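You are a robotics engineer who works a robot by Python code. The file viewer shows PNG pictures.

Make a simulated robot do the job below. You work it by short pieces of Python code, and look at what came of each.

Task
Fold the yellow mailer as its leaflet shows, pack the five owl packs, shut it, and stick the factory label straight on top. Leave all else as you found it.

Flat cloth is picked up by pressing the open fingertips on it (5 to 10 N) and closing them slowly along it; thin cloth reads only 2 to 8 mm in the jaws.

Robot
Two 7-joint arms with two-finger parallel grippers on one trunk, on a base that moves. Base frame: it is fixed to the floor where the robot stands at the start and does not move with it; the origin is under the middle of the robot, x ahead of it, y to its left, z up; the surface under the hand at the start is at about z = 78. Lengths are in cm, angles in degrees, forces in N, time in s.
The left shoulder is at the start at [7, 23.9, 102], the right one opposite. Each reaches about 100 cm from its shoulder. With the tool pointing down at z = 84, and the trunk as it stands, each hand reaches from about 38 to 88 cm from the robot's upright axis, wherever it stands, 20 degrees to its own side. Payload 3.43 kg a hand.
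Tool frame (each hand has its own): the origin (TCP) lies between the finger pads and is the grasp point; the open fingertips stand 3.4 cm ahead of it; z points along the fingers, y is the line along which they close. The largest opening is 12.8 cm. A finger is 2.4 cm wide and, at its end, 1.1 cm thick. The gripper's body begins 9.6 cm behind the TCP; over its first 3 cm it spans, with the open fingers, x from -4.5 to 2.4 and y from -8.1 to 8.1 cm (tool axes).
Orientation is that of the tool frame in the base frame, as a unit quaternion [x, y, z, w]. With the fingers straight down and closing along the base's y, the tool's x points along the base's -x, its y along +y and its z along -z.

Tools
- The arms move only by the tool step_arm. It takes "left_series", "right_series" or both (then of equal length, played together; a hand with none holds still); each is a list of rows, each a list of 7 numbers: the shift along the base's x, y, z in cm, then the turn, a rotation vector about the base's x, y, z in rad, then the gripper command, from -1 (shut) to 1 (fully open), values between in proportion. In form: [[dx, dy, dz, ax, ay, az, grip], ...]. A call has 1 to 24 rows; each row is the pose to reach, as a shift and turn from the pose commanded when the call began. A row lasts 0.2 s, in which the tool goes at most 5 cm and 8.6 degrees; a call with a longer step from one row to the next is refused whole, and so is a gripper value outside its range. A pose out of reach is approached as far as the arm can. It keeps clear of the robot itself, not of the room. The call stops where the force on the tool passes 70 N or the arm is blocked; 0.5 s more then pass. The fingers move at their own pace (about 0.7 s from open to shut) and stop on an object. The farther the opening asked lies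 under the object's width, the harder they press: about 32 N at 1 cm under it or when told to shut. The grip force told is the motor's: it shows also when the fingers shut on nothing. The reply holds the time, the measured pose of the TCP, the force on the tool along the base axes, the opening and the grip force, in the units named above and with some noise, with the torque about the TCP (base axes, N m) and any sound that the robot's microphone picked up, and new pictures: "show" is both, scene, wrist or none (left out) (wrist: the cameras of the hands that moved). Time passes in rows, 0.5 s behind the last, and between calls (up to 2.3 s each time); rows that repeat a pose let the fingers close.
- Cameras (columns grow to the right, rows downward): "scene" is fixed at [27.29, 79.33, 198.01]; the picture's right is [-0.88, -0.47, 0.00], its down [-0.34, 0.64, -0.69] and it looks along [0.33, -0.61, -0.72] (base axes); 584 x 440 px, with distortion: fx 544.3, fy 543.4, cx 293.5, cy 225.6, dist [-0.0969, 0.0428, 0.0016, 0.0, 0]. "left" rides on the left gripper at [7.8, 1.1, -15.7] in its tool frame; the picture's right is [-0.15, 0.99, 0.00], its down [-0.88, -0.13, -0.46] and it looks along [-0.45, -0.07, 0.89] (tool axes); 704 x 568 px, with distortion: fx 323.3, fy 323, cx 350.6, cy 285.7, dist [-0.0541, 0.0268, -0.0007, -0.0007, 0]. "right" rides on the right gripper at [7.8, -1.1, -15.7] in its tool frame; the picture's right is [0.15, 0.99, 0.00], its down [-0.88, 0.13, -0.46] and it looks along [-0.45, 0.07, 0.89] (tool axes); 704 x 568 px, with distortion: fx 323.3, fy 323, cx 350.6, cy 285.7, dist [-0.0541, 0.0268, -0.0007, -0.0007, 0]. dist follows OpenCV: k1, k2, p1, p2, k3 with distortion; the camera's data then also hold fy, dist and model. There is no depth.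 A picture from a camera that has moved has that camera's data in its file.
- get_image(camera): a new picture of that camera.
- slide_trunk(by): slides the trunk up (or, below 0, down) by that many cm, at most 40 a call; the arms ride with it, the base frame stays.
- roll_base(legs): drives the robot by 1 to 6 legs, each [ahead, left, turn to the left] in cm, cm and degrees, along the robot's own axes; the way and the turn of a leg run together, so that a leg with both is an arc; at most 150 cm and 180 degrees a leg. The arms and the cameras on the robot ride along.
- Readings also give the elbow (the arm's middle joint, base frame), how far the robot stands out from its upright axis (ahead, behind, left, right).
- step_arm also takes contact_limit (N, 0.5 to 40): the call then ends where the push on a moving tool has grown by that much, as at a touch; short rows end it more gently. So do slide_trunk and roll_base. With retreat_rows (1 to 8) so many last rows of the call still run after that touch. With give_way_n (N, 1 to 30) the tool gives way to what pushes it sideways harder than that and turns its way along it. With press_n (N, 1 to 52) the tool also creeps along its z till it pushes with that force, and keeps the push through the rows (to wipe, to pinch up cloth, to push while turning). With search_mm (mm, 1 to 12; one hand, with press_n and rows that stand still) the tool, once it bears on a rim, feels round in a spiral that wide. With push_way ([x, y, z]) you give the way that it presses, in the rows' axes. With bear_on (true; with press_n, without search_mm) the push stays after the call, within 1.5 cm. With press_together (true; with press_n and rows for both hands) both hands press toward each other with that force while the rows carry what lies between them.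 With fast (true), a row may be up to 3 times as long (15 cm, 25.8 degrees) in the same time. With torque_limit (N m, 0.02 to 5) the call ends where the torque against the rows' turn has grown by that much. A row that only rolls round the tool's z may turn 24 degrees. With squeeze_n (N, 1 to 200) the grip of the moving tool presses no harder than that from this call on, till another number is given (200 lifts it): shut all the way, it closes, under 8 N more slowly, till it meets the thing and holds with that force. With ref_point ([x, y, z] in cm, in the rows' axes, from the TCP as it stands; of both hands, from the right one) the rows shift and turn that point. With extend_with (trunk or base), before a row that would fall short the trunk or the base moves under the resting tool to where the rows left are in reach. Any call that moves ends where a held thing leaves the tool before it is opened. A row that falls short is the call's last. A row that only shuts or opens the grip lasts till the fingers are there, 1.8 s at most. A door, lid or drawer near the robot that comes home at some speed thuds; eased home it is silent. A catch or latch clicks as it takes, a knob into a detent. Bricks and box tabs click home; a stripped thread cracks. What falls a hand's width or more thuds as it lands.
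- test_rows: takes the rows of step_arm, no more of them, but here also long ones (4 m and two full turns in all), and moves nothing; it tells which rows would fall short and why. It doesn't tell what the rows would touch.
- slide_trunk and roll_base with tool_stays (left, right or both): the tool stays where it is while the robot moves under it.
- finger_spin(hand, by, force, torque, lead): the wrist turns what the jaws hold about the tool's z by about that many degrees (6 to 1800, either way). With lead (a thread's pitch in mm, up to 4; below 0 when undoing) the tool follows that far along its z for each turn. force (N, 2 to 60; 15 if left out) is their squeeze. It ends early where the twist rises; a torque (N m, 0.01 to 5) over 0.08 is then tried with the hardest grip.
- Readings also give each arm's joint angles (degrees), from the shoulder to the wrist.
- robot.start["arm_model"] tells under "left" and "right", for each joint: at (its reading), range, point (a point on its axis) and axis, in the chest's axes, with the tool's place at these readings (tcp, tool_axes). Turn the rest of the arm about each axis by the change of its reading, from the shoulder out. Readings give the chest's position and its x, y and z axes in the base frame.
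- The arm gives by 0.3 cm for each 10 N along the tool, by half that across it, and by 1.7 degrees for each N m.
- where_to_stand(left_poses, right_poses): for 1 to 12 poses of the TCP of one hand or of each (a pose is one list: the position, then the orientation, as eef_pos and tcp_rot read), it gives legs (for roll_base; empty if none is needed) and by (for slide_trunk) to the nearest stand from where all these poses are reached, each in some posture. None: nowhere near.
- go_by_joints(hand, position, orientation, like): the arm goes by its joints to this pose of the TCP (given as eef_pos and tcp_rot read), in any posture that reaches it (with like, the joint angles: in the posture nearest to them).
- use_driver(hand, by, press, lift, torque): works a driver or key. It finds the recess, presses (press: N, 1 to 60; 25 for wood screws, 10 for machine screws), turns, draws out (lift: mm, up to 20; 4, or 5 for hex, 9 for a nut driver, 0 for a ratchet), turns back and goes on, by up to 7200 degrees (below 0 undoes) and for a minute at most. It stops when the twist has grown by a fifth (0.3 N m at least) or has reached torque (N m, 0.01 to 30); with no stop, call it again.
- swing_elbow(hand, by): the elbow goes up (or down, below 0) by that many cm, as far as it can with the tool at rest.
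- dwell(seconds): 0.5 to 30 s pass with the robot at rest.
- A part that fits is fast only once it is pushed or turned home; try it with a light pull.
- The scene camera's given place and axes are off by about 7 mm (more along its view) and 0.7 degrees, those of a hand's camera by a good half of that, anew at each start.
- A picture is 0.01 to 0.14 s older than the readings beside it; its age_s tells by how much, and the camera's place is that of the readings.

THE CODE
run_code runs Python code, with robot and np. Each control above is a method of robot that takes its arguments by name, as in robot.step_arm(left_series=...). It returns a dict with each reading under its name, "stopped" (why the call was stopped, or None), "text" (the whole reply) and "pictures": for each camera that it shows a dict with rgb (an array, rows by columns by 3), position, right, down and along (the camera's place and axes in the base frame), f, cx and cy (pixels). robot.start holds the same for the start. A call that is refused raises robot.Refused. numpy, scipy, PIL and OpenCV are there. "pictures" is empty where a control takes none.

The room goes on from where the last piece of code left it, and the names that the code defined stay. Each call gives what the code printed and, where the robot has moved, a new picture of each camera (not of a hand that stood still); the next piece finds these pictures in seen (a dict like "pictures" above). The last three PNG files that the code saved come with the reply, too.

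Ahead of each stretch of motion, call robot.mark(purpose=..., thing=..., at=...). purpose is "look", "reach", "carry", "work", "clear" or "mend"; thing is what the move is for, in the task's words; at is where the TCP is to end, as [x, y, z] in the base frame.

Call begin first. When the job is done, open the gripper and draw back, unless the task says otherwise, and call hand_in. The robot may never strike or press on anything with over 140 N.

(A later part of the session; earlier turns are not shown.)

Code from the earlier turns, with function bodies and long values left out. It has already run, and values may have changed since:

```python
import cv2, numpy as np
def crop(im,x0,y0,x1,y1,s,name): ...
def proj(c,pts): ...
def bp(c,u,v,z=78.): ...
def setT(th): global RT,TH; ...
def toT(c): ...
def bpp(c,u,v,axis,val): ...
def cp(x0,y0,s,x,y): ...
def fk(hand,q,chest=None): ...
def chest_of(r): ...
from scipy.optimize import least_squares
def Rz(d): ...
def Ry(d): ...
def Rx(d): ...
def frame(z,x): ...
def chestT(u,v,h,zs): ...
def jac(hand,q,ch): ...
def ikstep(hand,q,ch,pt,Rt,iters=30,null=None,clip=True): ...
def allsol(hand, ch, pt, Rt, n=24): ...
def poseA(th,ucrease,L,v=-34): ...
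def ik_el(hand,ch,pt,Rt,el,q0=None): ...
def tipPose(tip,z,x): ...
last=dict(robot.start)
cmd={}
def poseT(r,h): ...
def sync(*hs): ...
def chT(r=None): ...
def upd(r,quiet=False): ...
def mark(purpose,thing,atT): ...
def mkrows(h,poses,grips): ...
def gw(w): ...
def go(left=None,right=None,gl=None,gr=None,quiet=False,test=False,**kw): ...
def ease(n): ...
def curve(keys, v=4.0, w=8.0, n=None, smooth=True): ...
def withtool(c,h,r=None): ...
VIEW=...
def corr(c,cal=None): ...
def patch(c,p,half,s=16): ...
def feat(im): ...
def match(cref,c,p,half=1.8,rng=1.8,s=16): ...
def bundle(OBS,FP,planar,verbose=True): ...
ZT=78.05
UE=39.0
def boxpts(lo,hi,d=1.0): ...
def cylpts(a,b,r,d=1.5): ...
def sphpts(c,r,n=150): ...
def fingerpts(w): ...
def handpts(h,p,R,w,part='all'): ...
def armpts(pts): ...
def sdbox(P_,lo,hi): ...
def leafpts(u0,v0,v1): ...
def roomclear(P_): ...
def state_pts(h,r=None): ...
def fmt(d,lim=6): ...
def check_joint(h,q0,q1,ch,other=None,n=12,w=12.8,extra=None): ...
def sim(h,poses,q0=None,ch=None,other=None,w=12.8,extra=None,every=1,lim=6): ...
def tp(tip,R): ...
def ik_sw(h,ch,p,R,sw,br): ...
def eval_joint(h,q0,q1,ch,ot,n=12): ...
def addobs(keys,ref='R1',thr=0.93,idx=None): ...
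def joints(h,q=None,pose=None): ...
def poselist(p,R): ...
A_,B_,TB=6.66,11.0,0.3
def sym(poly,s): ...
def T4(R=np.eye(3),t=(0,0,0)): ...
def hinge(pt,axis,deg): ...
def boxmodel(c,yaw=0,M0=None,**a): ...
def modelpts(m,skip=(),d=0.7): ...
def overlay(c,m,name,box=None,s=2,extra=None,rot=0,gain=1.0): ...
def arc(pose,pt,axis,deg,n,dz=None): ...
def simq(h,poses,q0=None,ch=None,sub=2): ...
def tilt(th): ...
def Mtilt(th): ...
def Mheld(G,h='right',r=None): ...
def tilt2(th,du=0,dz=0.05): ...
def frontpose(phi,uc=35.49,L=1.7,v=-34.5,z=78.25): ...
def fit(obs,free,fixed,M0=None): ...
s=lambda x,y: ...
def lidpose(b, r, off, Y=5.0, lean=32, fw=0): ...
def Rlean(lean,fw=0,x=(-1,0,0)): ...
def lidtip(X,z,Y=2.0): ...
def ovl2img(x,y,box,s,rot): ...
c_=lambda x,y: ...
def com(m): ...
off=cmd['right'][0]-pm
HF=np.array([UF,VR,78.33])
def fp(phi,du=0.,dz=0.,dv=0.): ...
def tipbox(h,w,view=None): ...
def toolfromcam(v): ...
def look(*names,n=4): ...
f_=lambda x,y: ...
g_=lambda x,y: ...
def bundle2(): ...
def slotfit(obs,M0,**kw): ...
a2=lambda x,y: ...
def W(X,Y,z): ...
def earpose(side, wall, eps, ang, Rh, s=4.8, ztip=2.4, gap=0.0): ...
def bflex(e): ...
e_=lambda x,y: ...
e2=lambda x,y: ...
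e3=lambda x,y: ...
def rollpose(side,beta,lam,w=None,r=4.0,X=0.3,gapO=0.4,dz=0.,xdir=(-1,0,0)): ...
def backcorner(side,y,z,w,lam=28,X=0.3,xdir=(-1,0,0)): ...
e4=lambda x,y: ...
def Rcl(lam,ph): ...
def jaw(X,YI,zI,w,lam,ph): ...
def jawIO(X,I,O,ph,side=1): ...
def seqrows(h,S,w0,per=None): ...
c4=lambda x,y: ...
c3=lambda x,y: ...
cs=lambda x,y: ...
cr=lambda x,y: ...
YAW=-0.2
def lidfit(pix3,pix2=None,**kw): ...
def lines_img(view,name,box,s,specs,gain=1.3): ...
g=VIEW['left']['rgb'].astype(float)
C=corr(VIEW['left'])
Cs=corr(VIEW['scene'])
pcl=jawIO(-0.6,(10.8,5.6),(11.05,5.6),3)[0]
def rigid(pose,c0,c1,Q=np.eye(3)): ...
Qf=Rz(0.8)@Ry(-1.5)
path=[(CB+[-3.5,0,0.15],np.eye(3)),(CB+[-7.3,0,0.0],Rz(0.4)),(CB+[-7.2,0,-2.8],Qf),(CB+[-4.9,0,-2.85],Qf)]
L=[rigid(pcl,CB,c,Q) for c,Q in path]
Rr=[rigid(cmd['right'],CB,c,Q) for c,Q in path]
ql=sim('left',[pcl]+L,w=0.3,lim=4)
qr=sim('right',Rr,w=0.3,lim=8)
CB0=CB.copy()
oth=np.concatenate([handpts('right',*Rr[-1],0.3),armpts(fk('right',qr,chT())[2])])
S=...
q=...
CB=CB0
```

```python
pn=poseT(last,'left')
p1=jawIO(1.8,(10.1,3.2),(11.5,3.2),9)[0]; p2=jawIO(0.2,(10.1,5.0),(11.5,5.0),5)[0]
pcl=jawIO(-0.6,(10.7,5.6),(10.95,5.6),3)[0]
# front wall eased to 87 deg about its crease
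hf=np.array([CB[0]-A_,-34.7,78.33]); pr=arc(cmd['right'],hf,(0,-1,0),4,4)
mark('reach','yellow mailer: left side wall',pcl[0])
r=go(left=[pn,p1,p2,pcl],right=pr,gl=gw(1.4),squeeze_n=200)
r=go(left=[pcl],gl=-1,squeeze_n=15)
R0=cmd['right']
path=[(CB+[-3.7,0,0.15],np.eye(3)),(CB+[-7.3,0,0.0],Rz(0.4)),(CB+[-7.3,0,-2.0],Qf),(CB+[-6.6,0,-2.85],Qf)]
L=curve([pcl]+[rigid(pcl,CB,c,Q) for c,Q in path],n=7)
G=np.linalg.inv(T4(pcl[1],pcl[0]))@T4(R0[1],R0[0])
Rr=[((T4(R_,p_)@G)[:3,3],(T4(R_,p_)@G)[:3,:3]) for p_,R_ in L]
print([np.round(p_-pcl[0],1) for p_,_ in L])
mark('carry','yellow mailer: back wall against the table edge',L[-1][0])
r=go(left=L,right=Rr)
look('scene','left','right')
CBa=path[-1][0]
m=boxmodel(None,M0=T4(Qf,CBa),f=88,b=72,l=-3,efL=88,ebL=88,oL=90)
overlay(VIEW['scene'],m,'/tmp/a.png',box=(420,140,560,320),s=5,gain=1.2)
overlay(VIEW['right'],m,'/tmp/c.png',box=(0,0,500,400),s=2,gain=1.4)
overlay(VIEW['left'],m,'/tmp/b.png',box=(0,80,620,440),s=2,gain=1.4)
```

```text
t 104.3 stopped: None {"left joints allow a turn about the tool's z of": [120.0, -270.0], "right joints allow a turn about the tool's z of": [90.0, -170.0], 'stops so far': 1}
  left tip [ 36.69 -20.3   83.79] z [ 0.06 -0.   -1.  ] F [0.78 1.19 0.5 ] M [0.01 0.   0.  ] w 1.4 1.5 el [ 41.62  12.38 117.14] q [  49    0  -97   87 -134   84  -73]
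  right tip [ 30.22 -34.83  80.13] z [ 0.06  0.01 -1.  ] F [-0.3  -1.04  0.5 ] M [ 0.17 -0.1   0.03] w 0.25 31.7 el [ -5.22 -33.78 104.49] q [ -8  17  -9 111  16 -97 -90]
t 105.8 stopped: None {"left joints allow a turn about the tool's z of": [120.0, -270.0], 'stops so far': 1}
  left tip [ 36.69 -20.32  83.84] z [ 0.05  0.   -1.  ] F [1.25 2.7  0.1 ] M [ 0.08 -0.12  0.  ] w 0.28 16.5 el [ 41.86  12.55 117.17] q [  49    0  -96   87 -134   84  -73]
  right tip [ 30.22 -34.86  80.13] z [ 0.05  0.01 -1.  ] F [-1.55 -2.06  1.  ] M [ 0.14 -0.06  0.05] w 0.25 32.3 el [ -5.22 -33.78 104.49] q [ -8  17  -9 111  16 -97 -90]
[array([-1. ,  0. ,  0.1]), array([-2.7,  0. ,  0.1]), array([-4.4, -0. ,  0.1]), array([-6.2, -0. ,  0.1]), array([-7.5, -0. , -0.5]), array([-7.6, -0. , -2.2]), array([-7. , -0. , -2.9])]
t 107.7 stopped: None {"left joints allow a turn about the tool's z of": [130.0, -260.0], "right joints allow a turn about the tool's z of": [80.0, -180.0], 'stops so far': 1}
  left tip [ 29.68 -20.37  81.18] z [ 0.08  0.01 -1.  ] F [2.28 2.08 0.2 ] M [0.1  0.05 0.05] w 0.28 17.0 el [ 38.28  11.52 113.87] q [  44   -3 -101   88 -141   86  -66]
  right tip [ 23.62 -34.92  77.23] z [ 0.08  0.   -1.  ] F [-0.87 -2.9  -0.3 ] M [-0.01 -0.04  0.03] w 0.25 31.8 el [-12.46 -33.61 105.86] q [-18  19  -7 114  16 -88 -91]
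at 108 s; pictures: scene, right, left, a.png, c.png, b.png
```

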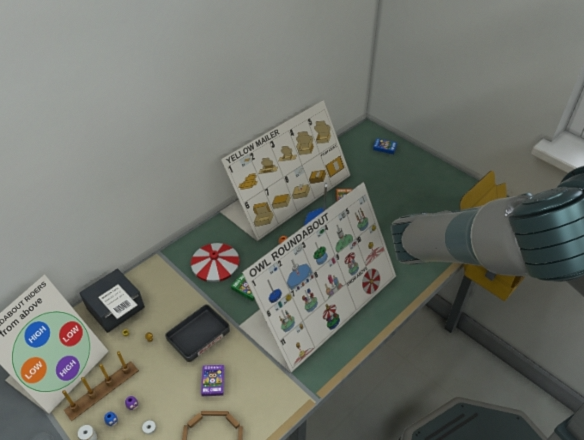

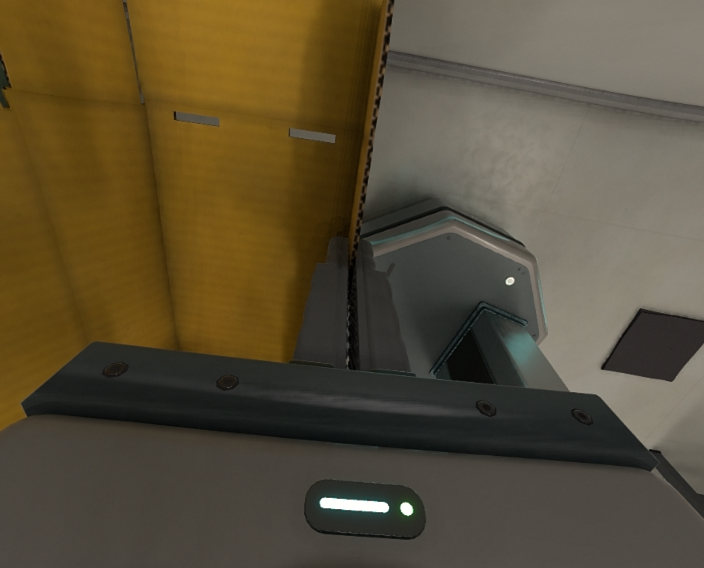

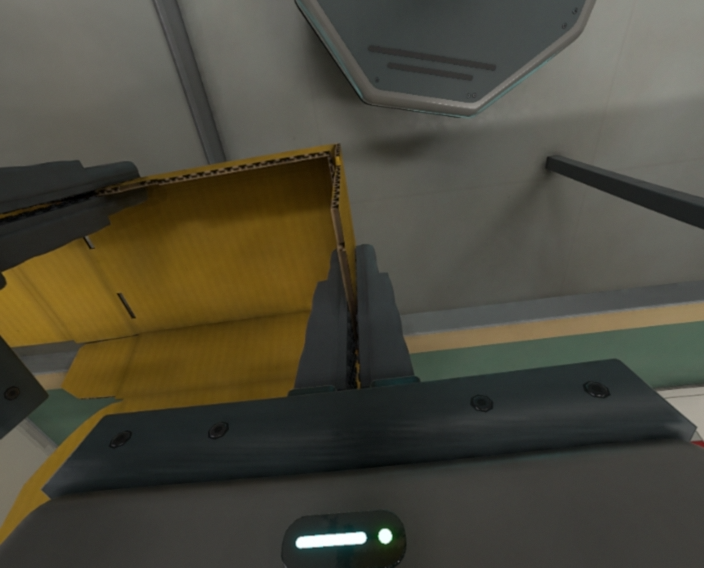

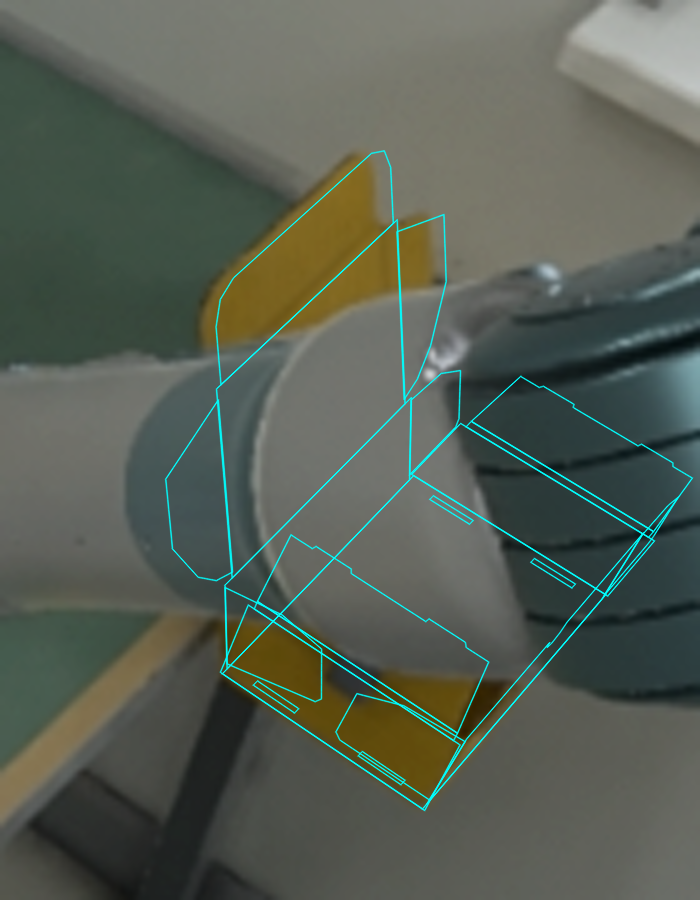

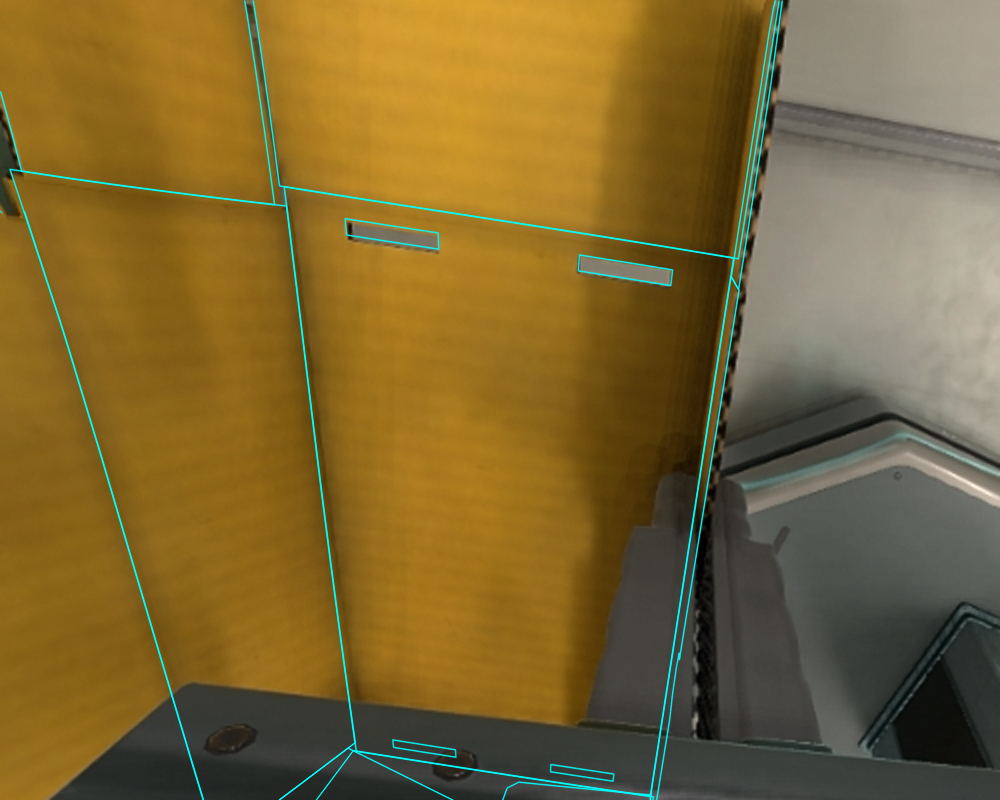

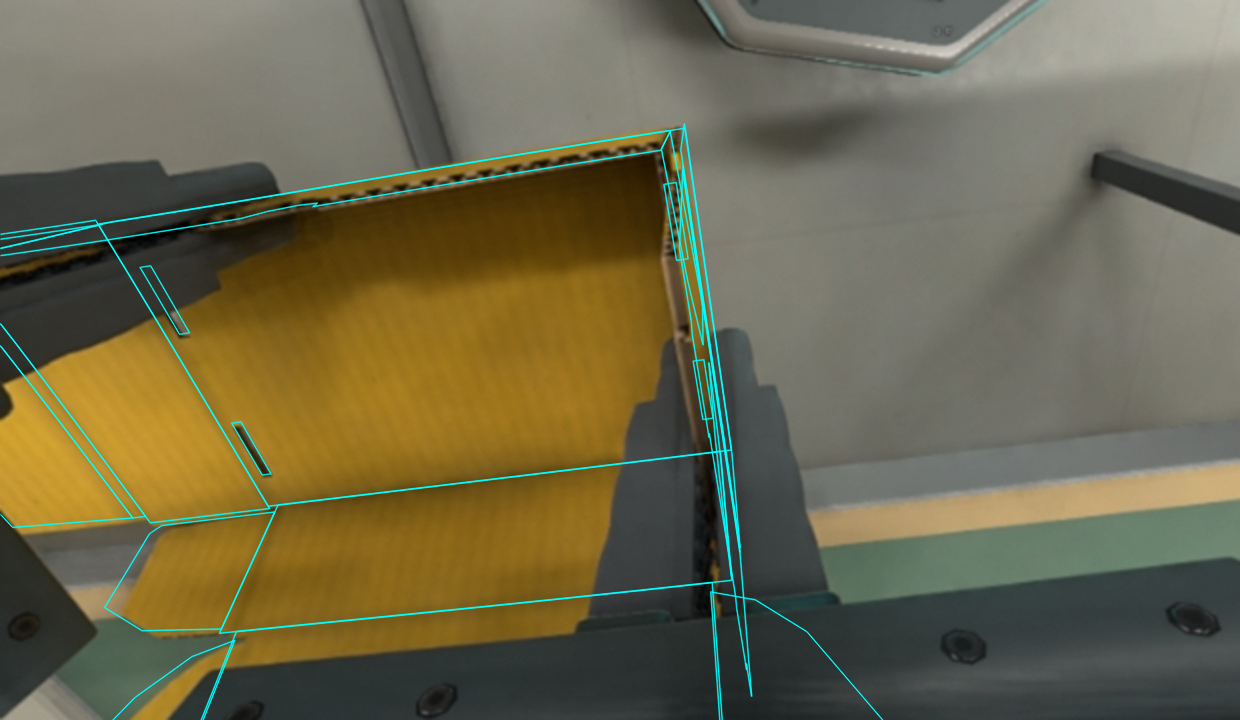

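```python
L0=cmd['left']; R0=cmd['right']
ds=[0.6,1.1,1.45,1.7,1.9,2.1]
L=[(L0[0]+[d_,0,0],L0[1]) for d_ in ds]; Rr=[(R0[0]+[d_,0,0],R0[1]) for d_ in ds]
mark('work','yellow mailer: back wall upright against the table edge',L[-1][0])
r=go(left=L,right=Rr,contact_limit=10)
look('scene','left','right')
du=poseT(last,'right')[0][0]-R0[0][0]; print(du,cmd['right'][0]-R0[0],cmd['left'][0]-L0[0])
m=boxmodel(None,M0=T4(Qf,CBa+[du,0,0]),f=88,b=88.5,l=-3,efL=88,ebL=88,oL=90)
overlay(VIEW['scene'],m,'/tmp/a.png',box=(420,140,560,320),s=5,gain=1.2)
overlay(VIEW['right'],m,'/tmp/c.png',box=(0,0,500,400),s=2,gain=1.4)
overlay(VIEW['left'],m,'/tmp/b.png',box=(0,80,620,440),s=2,gain=1.4)
```

```text
t 109.5 stopped: None {"left joints allow a turn about the tool's z of": [130.0, -260.0], "right joints allow a turn about the tool's z of": [80.0, -180.0], 'stops so far': 1}
  left tip [ 31.6  -20.19  80.95] z [ 0.07  0.   -1.  ] F [-1.52  1.83 -0.2 ] M [ 0.13  0.12 -0.24] w 0.28 16.4 el [ 39.25  11.39 114.73] q [  45   -2 -100   87 -139   84  -68]
  right tip [ 25.1  -34.74  77.11] z [ 0.06  0.01 -1.  ] F [-8.81  2.67  1.8 ] M [ 0.09  0.3  -0.31] w 0.25 32.3 el [-10.34 -33.18 105.06] q [-15  18  -8 111  15 -90 -92]
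1.5062497481626345 [2.1 0.  0. ] [2.1 0.  0. ]
at 110 s; pictures: scene, right, left, a.png, c.png, b.png
```

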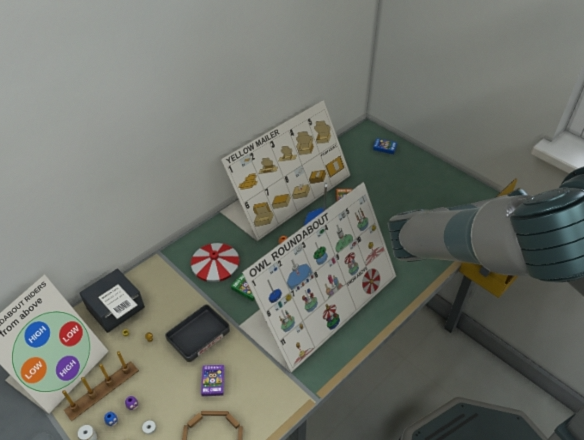

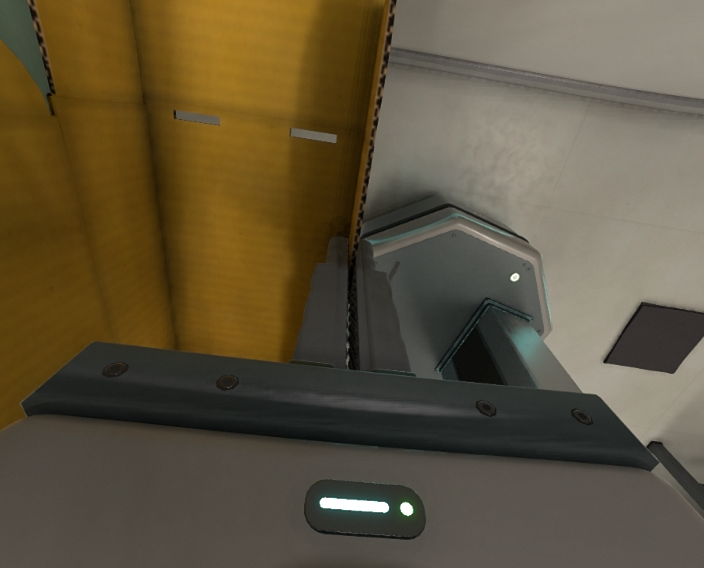

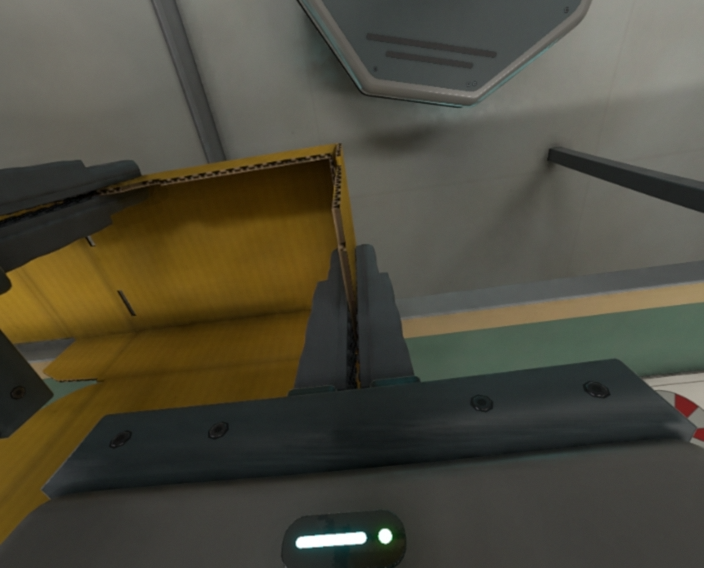

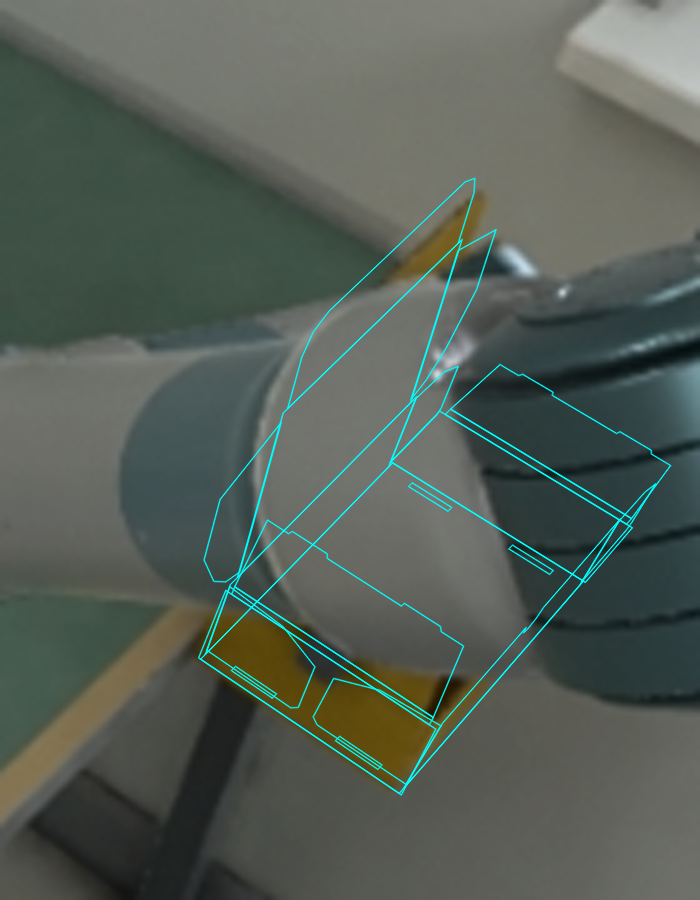

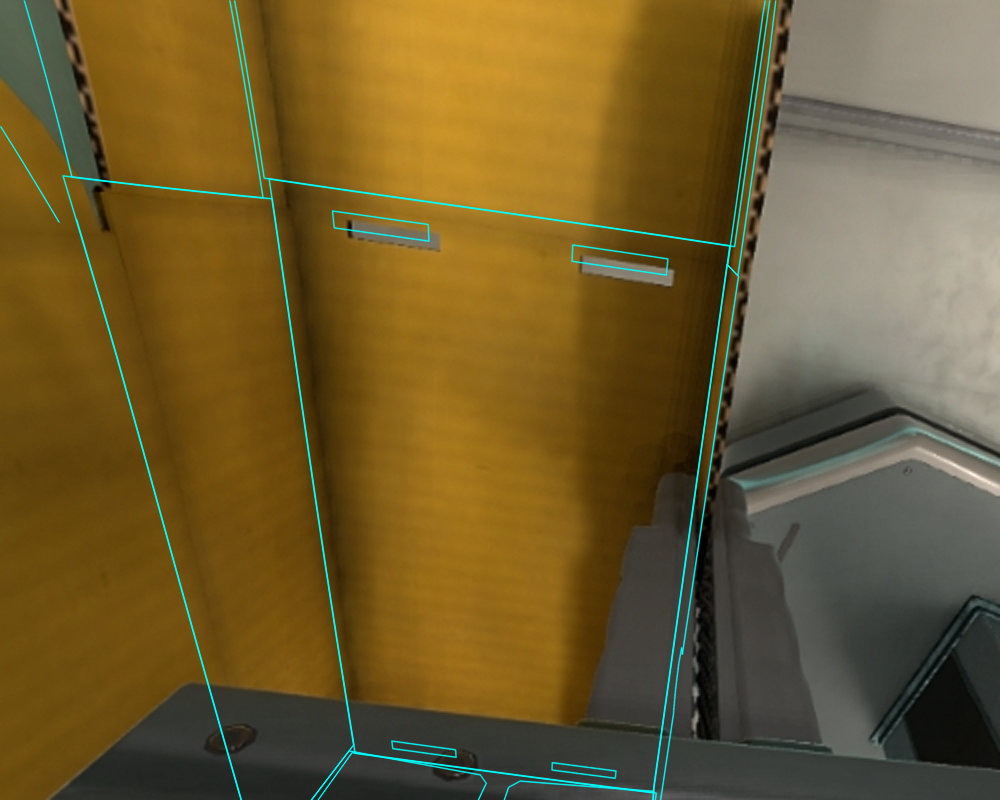

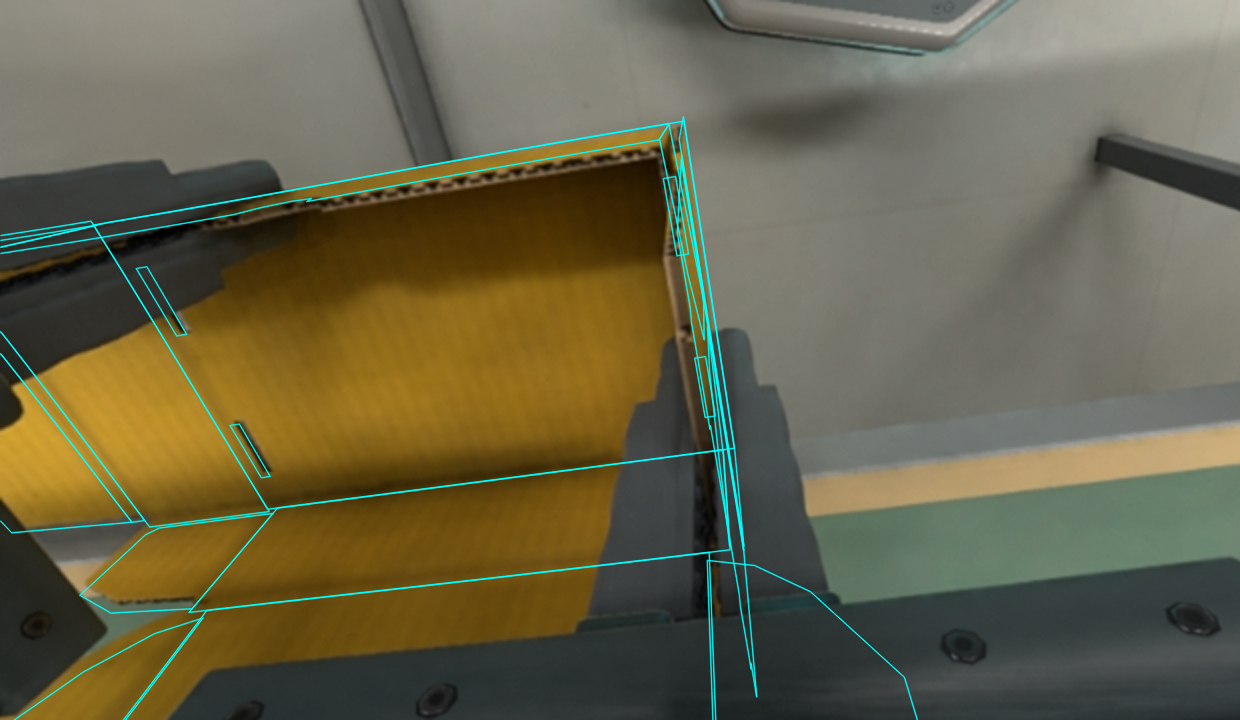

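```python
def fit6(obs,free,fixed):
    names=list(free)
    def mk(x):
        d=dict(fixed); d.update(zip(names,x))
        M=T4(Rz(d.get('yaw',0))@Ry(d.get('pitch',0))@Rx(d.get('roll',0)),[d['u'],d['v'],d['z']])
        return boxmodel(None,M0=M,**d),d
    def f(x):
        m,_=mk(x); return np.concatenate([proj(corr(VIEW[v]),m[pn][i])[0]-np.array(uv) for v,pn,i,uv in obs]+[0.03*(x-np.array(list(free.values())))])
    r=least_squares(f,list(free.values())); m,d=mk(r.x)
    print({k:round(float(v),2) for k,v in zip(names,r.x)},'res',np.round(r.fun[:2*len(obs)],1)); return m,d
crop(VIEW['right']['rgb'],20,60,380,180,4,'/tmp/a.png')
crop(VIEW['left']['rgb'],20,120,380,420,3,'/tmp/b.png')
```

```text
at 110 s; pictures: a.png, b.png
```

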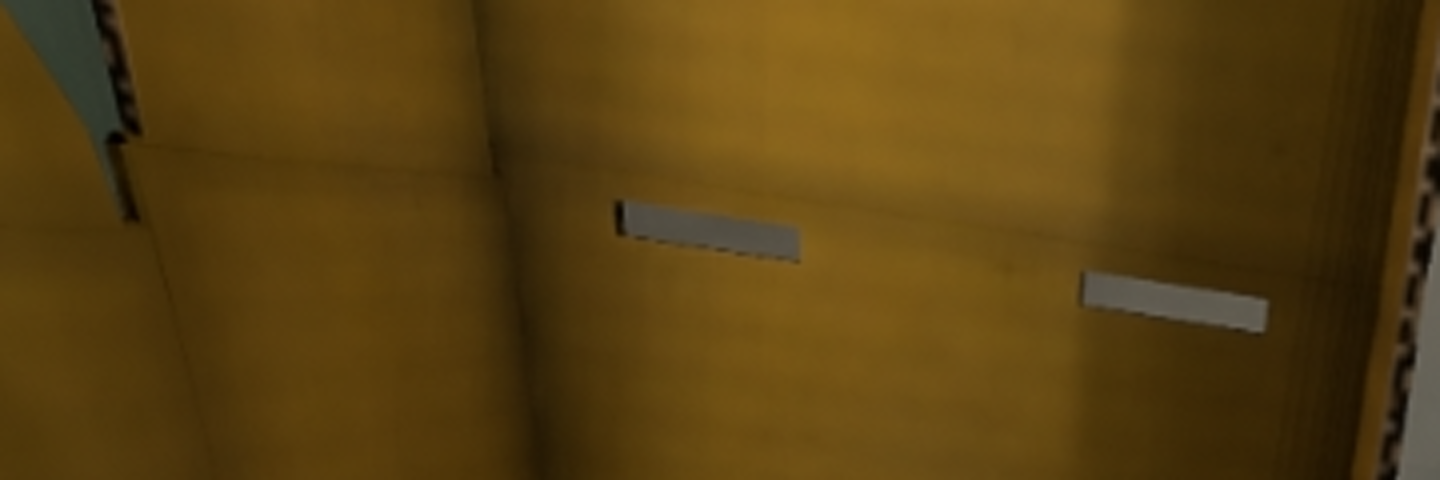

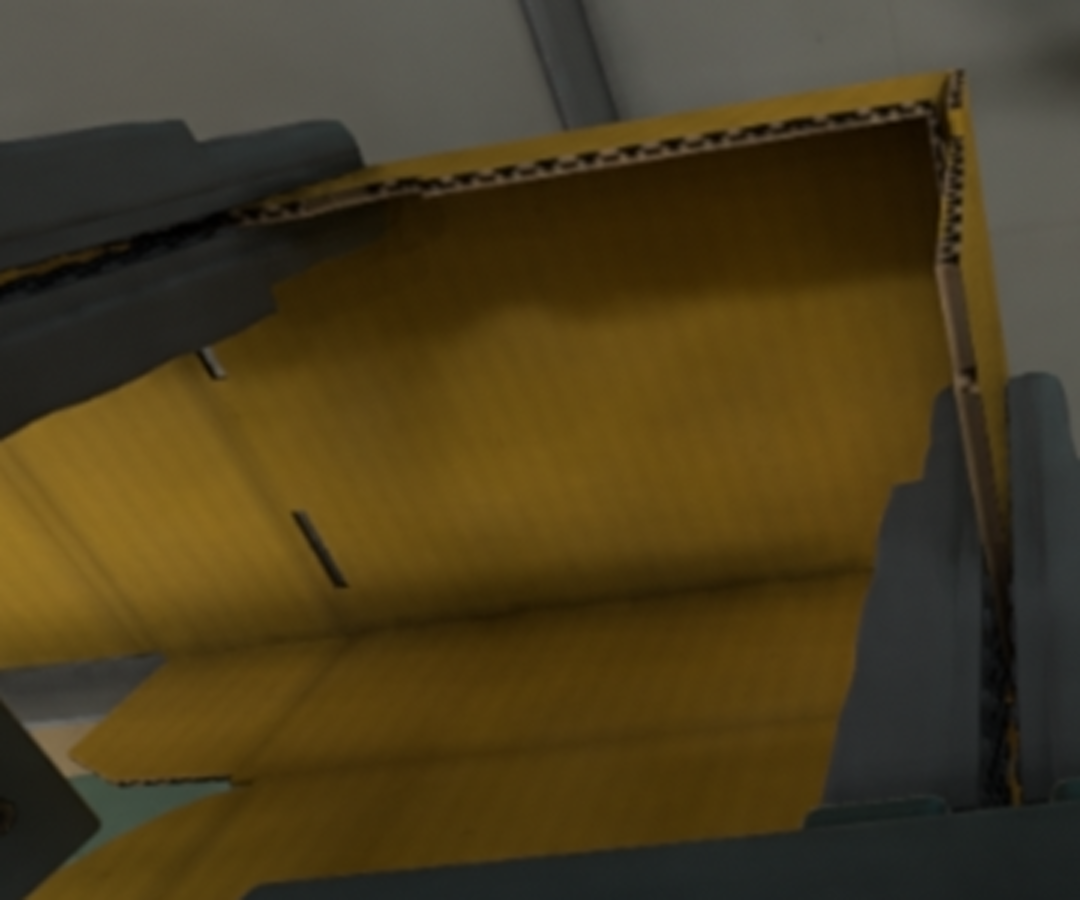

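```python
cr=lambda x,y: cp(20,60,4,x,y); cl=lambda x,y: cp(20,120,3,x,y)
obs=[('right','slotR3.52',2,cr(615,200)),('right','slotR3.52',3,cr(800,227)),('right','slotR-3.52',2,cr(1080,270)),('right','slotR-3.52',3,cr(1268,298)),
('right','back',0,cr(497,178)),('right','back',3,cr(124,146)),('right','ebR',5,cr(140,137)),('right','lid',0,cr(137,222)),
('left','slotR3.52',2,cl(335,588)),('left','slotR3.52',3,cl(291,513)),('left','slotR-3.52',1,cl(227,377)),('left','back',3,cl(231,786)),('left','front',2,cl(927,117)),('left','front',3,cl(422,197)),('left','oL',0,cl(950,70))]
m,d=fit6(obs,dict(u=31.9,v=-31,z=75.5,yaw=0.3,pitch=-1.5,roll=0,b=90,f=88),dict(l=-3,oL=90))
m,d=fit6([o for o in obs if o[0]=='right'],dict(u=31.9,v=-31,yaw=0.3,pitch=-1.5,b=90),dict(l=-3,oL=90,z=75.45,f=88))
m,d=fit6([o for o in obs if o[0]=='left'],dict(u=31.9,v=-31,yaw=0.3,pitch=-1.5,b=90,f=88,z=75.45),dict(l=-3,oL=90))
```

```text
{'u': 31.75, 'v': -30.91, 'z': 75.32, 'yaw': 0.6, 'pitch': 0.09, 'roll': 0.26, 'b': 91.72, 'f': 90.65} res [-1.6 -1.  -1.5 -1.  -0.9 -1.4 -0.9 -1.3 -1.1 -1.5 -0.9 -2.6 -1.1  0.1  1.5 -1.   1.8 -1.1  0.6 -1.7 -0.2 -1.4 -0.1 -3.   4.9 -1.4 -1.8  1.4  7.6 -6.7]
{'u': 31.67, 'v': -30.86, 'yaw': 0.4, 'pitch': 1.47, 'b': 92.14} res [-0.3 -0.3 -0.5 -0.1  0.1 -0.1  0.3  0.3  0.6 -0.8 -0.8 -1.1 -0.9  1.5  1.6  0.4]
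{'u': 32.12, 'v': -31.4, 'yaw': 0.19, 'pitch': -2.21, 'b': 87.05, 'f': 90.35, 'z': 74.77} res [-0.1  0.1 -0.1 -0.7  1.3 -0.2 -0.3  0.2 -1.7  0.1 -0.6  0.4  2.4 -0.3]
at 110 s; pictures: none, as the robot has not moved
```

```python
R0=cmd['right']; L0=cmd['left']
R1=(R0[0]+[0.35,0,-0.2],Rz(-1.3)@R0[1]); L1=(L0[0]+[0.2,0,0],L0[1])
mark('work','yellow mailer: back wall upright against the table edge',R1[0])
r=go(left=[L1],right=[R1])
CB=np.array([31.95,-31.3,75.4]); YAW=0.2
if (RT.T@np.array(r['right_contact_force']))[0]<-9.5:
    S=[jawIO(-0.5,(10.3,5.7),(12.3,5.7),3),jawIO(-0.3,(10.9,8.3),(13.9,8.0),2),jawIO(0,(11.5,11.3),(14.5,10.7),1),jawIO(0.2,(12.6,13.4),(15.0,12.7),0),jawIO(0.3,(15.2,13.0),(17.2,12.2),0),backcorner(1,14.2,10.2,2.0)]
    rows,gs=seqrows('left',S,0.3); print(len(rows))
    mark('reach','yellow mailer: left inner wall',rows[-1][0])
    r=go(left=rows,gl=gs,squeeze_n=200)
look('scene','left','right')
m=boxmodel(CB,YAW,f=88,b=90,l=-3,efL=88,ebL=88,oL=59,sL=21,iL=23)
overlay(VIEW['right'],m,'/tmp/c.png',box=(0,0,500,400),s=2,gain=1.4)
overlay(VIEW['left'],m,'/tmp/b.png',box=(0,80,620,440),s=2,gain=1.4)
```

```text
t 110.2 stopped: None {"left joints allow a turn about the tool's z of": [130.0, -260.0], "right joints allow a turn about the tool's z of": [80.0, -180.0], 'stops so far': 1}
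  left tip [ 31.6  -20.21  80.92] z [ 0.08  0.   -1.  ] F [-6.2   2.03 -1.8 ] M [ 0.17 -0.09 -0.27] w 0.28 16.8 el [ 39.41  11.44 115.16] q [  45   -3 -100   86 -139   84  -68]
  right tip [ 25.3  -34.67  77.06] z [ 0.05  0.01 -1.  ] F [-15.43   4.36   4.4 ] M [0.1  0.65 0.09] w 0.25 31.8 el [ -9.82 -33.24 105.22] q [-14  18  -8 111  15 -91 -91]
10
t 112.9 stopped: None {"left joints allow a turn about the tool's z of": [150.0, -300.0], 'stops so far': 1}
  left tip [ 32.25 -15.07  84.45] z [ 0.   -0.47 -0.88] F [ 0.44 -0.39  0.1 ] M [-0.02 -0.02  0.02] w 2.03 0.0 el [ 39.82  30.39 113.7 ] q [  39   22  -96  110 -152   58  -70]
  right tip [ 25.25 -34.82  76.84] z [ 0.05  0.01 -1.  ] F [-15.33   2.72   0.4 ] M [0.05 0.64 0.09] w 0.25 31.9 el [ -9.69 -33.08 104.91] q [-14  18  -8 110  15 -91 -91]
at 113 s; pictures: scene, right, left, c.png, b.png
```

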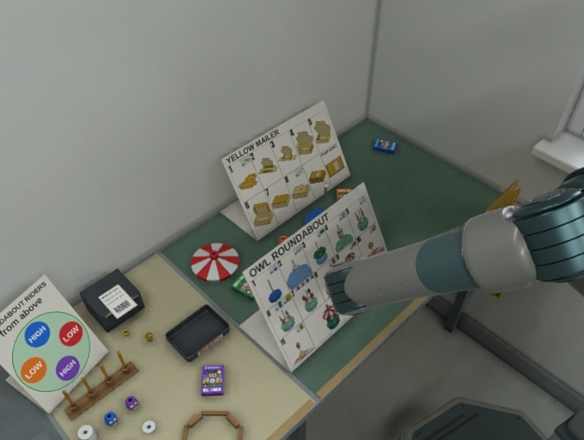

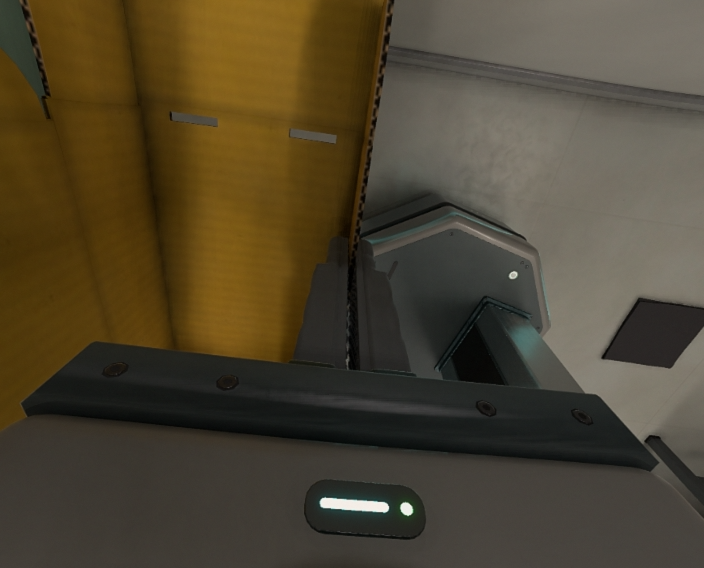

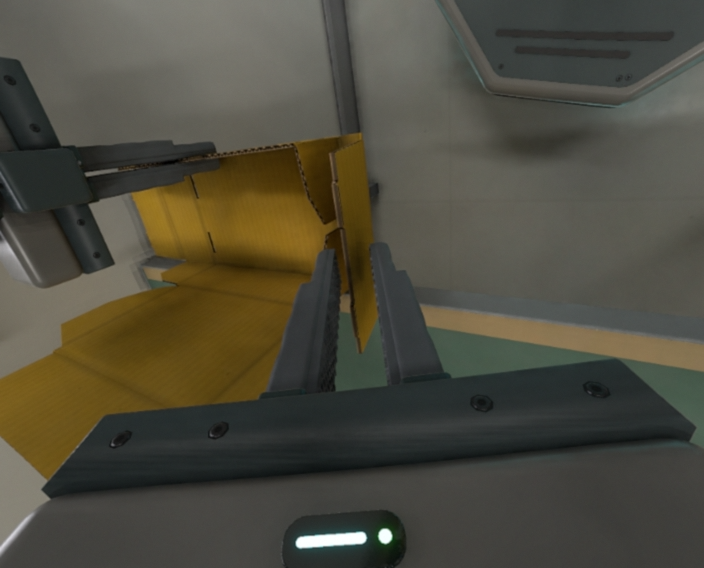

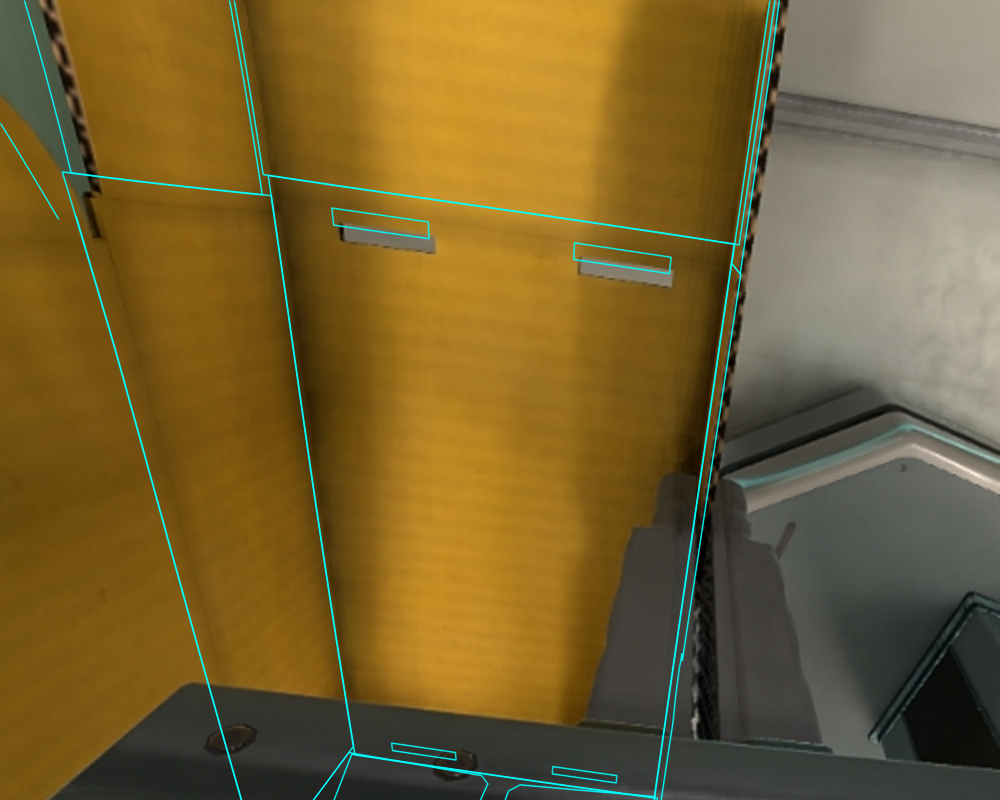

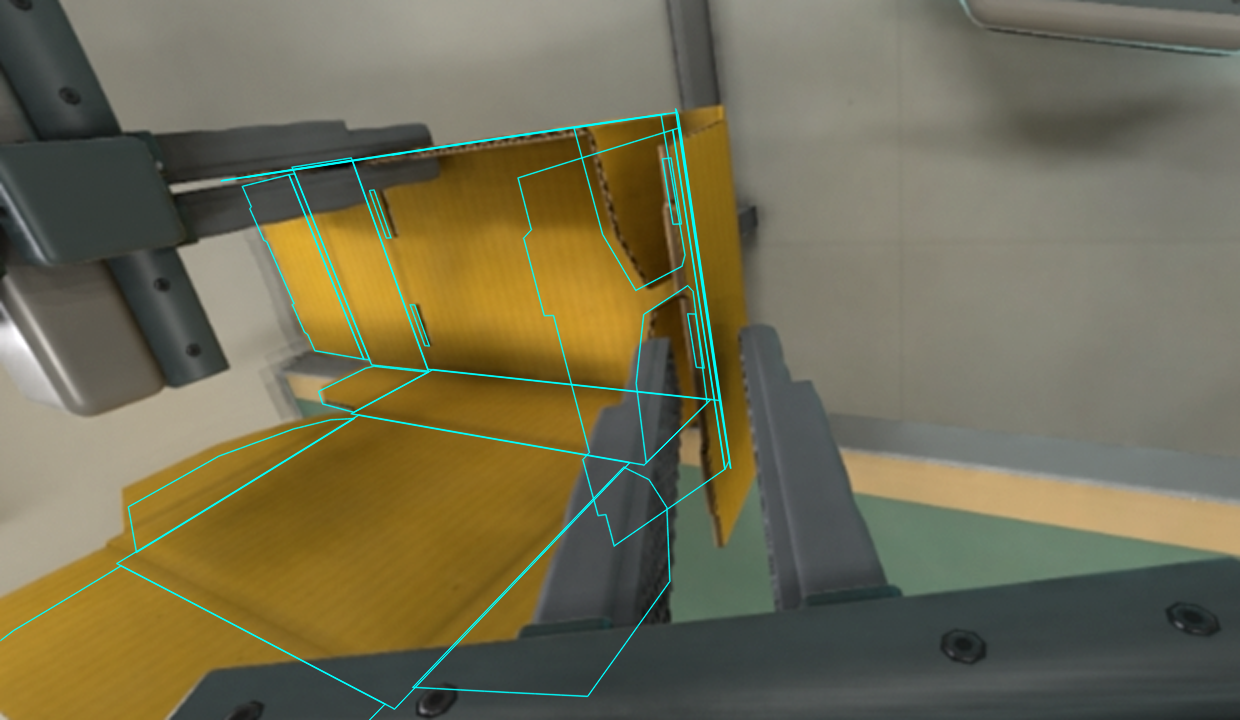

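```python
cl=lambda x,y: cp(0,80,2,x,y)
crop(VIEW['left']['rgb'],270,110,430,370,4,'/tmp/a.png')
obs=[('left','iL',11,cl(658,148)),('left','iL',2,cl(716,546)),('left','oL',3,cl(718,108)),('left','oL',0,cl(680,112)),('left','front',2,cl(586,134)),('left','slotR3.52',2,cl(424,347)),('left','slotR-3.52',2,cl(391,237)),('left','efL',3,cl(645,289))]
m,d=fit6(obs,dict(u=31.95,v=-31.3,oL=45,sL=15,iL=20,f=88,efL=86),dict(l=-3,b=90,z=75.3,yaw=0.2))
overlay(VIEW['left'],m,'/tmp/b.png',box=(270,110,430,370),s=4,gain=1.4)
for k in ('oL','sL','iL'): print(k,m[k][[0,-1]]-[d['u'],d['v'],75.3])
p,R=poseT(last,'left'); w=last['left_gripper_width']; c=R[:,1]*np.sign(R[1,1])
print('I',p+3.4*R[:,2]-c*w/2-[d['u'],d['v'],75.3],'O',p+3.4*R[:,2]+c*w/2-[d['u'],d['v'],75.3])
```

```text
{'u': 31.88, 'v': -30.97, 'oL': 49.68, 'sL': -38.45, 'iL': 73.2, 'f': 91.08, 'efL': 89.66} res [-1.3  3.5  2.3 -0.2  0.1 -1.5  1.5 -3.4 -3.   0.4  2.3 -1.6 -0.4 -0.6 -0.   0.9]
oL [[-6.84 10.98  0.  ]
 [-6.85 14.99  4.73]]
sL [[-6.45 14.99  4.73]
 [-6.45 15.65  4.86]]
iL [[-6.45 15.65  4.86]
 [-6.16 16.23 10.83]]
I [ 0.38 15.01  9.63] O [ 0.37 16.8   8.67]
at 113 s; pictures: a.png, b.png
```

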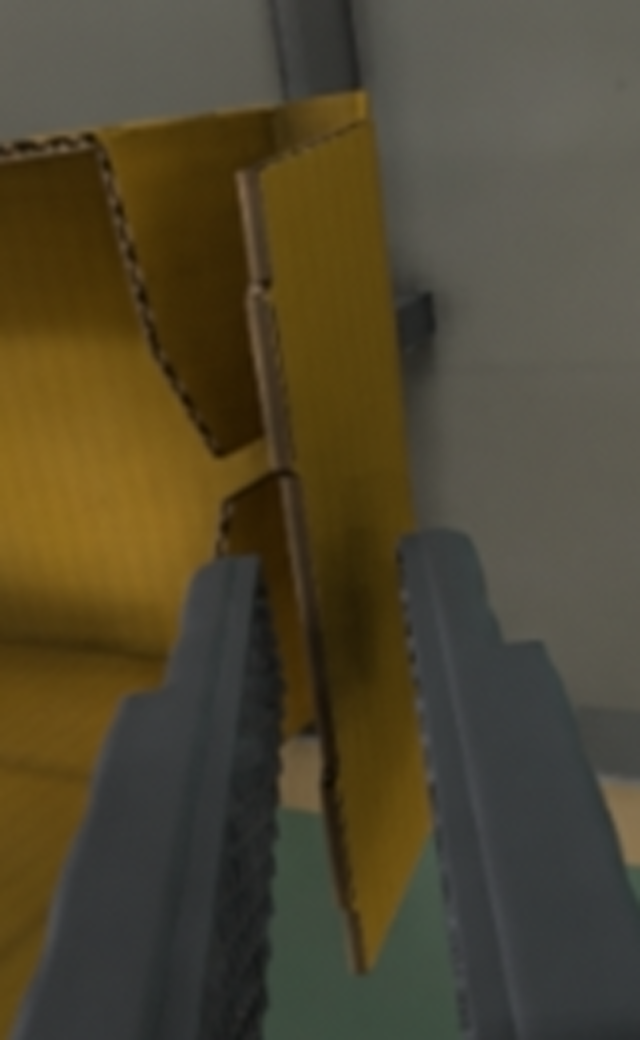

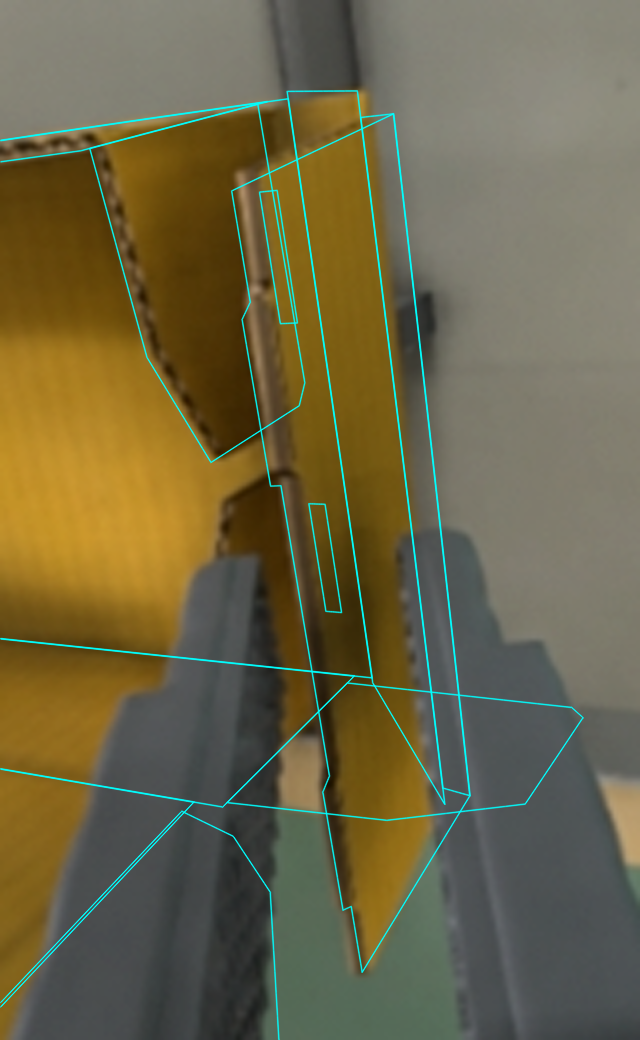

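```python
CB=np.array([31.9,-31.15,75.3]); YAW=0.2
S=[backcorner(1,15.3,12.5,2.0),backcorner(1,17.9,11.8,2.0),backcorner(1,17.4,9.2,2.0),backcorner(1,13.5,9.9,2.0),backcorner(1,10.5,9.8,2.6),backcorner(1,8.3,9.2,4.0),rollpose(1,70,27,gapO=1.2)]
rows,gs=seqrows('left',S,2.0); print(len(rows))
sim('left',rows,other=state_pts('right'),w=4,lim=4,every=3)
mark('work','yellow mailer: left side wall up',rows[-1][0])
r=go(left=rows,gl=gs)
S=[rollpose(1,88,25,gapO=1.0),rollpose(1,105,22,gapO=0.7),rollpose(1,120,18,gapO=0.5),rollpose(1,135,13)]
rows,gs=seqrows('left',S,last['left_gripper_width']); print(len(rows))
look('left'); crop(VIEW['left']['rgb'],130,80,520,420,3,'/tmp/a.png')
```

```text
12
0 tip [ 32.14 -14.08  86.86] el [ 41.  31. 115.] q [  41   24  -95  114 -151   61  -69]  {}
3 tip [ 32.13 -11.73  84.86] el [ 40.  33. 115.] q [  39   26  -96  113 -152   58  -70]  {}
6 tip [ 32.15 -15.88  84.26] el [ 40.  29. 114.] q [  40   21  -96  108 -151   58  -70]  {}
9 tip [ 32.16 -20.2   83.09] el [ 39.  25. 113.] q [  40   15  -95  102 -150   57  -71]  {}
11 tip [ 32.17 -21.45  82.25] el [ 39.  23. 113.] q [  40   13  -96   98 -150   57  -71]  {}
t 115.8 stopped: None {"left joints allow a turn about the tool's z of": [160.0, -290.0], 'stops so far': 1}
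  left tip [ 32.26 -21.35  82.16] z [ 0.   -0.46 -0.89] F [1.04 1.69 1.5 ] M [ 0.01 -0.05  0.04] w 6.22 0.1 el [ 39.07  23.8  112.6 ] q [  39   13  -95   99 -150   58  -71]
  right tip [ 25.26 -34.82  76.81] z [ 0.05  0.   -1.  ] F [-15.18   2.24  -0.7 ] M [0.04 0.7  0.11] w 0.25 32.5 el [ -9.69 -33.08 104.91] q [-14  18  -8 110  15 -91 -91]
4
at 116 s; pictures: scene, left, a.png
```

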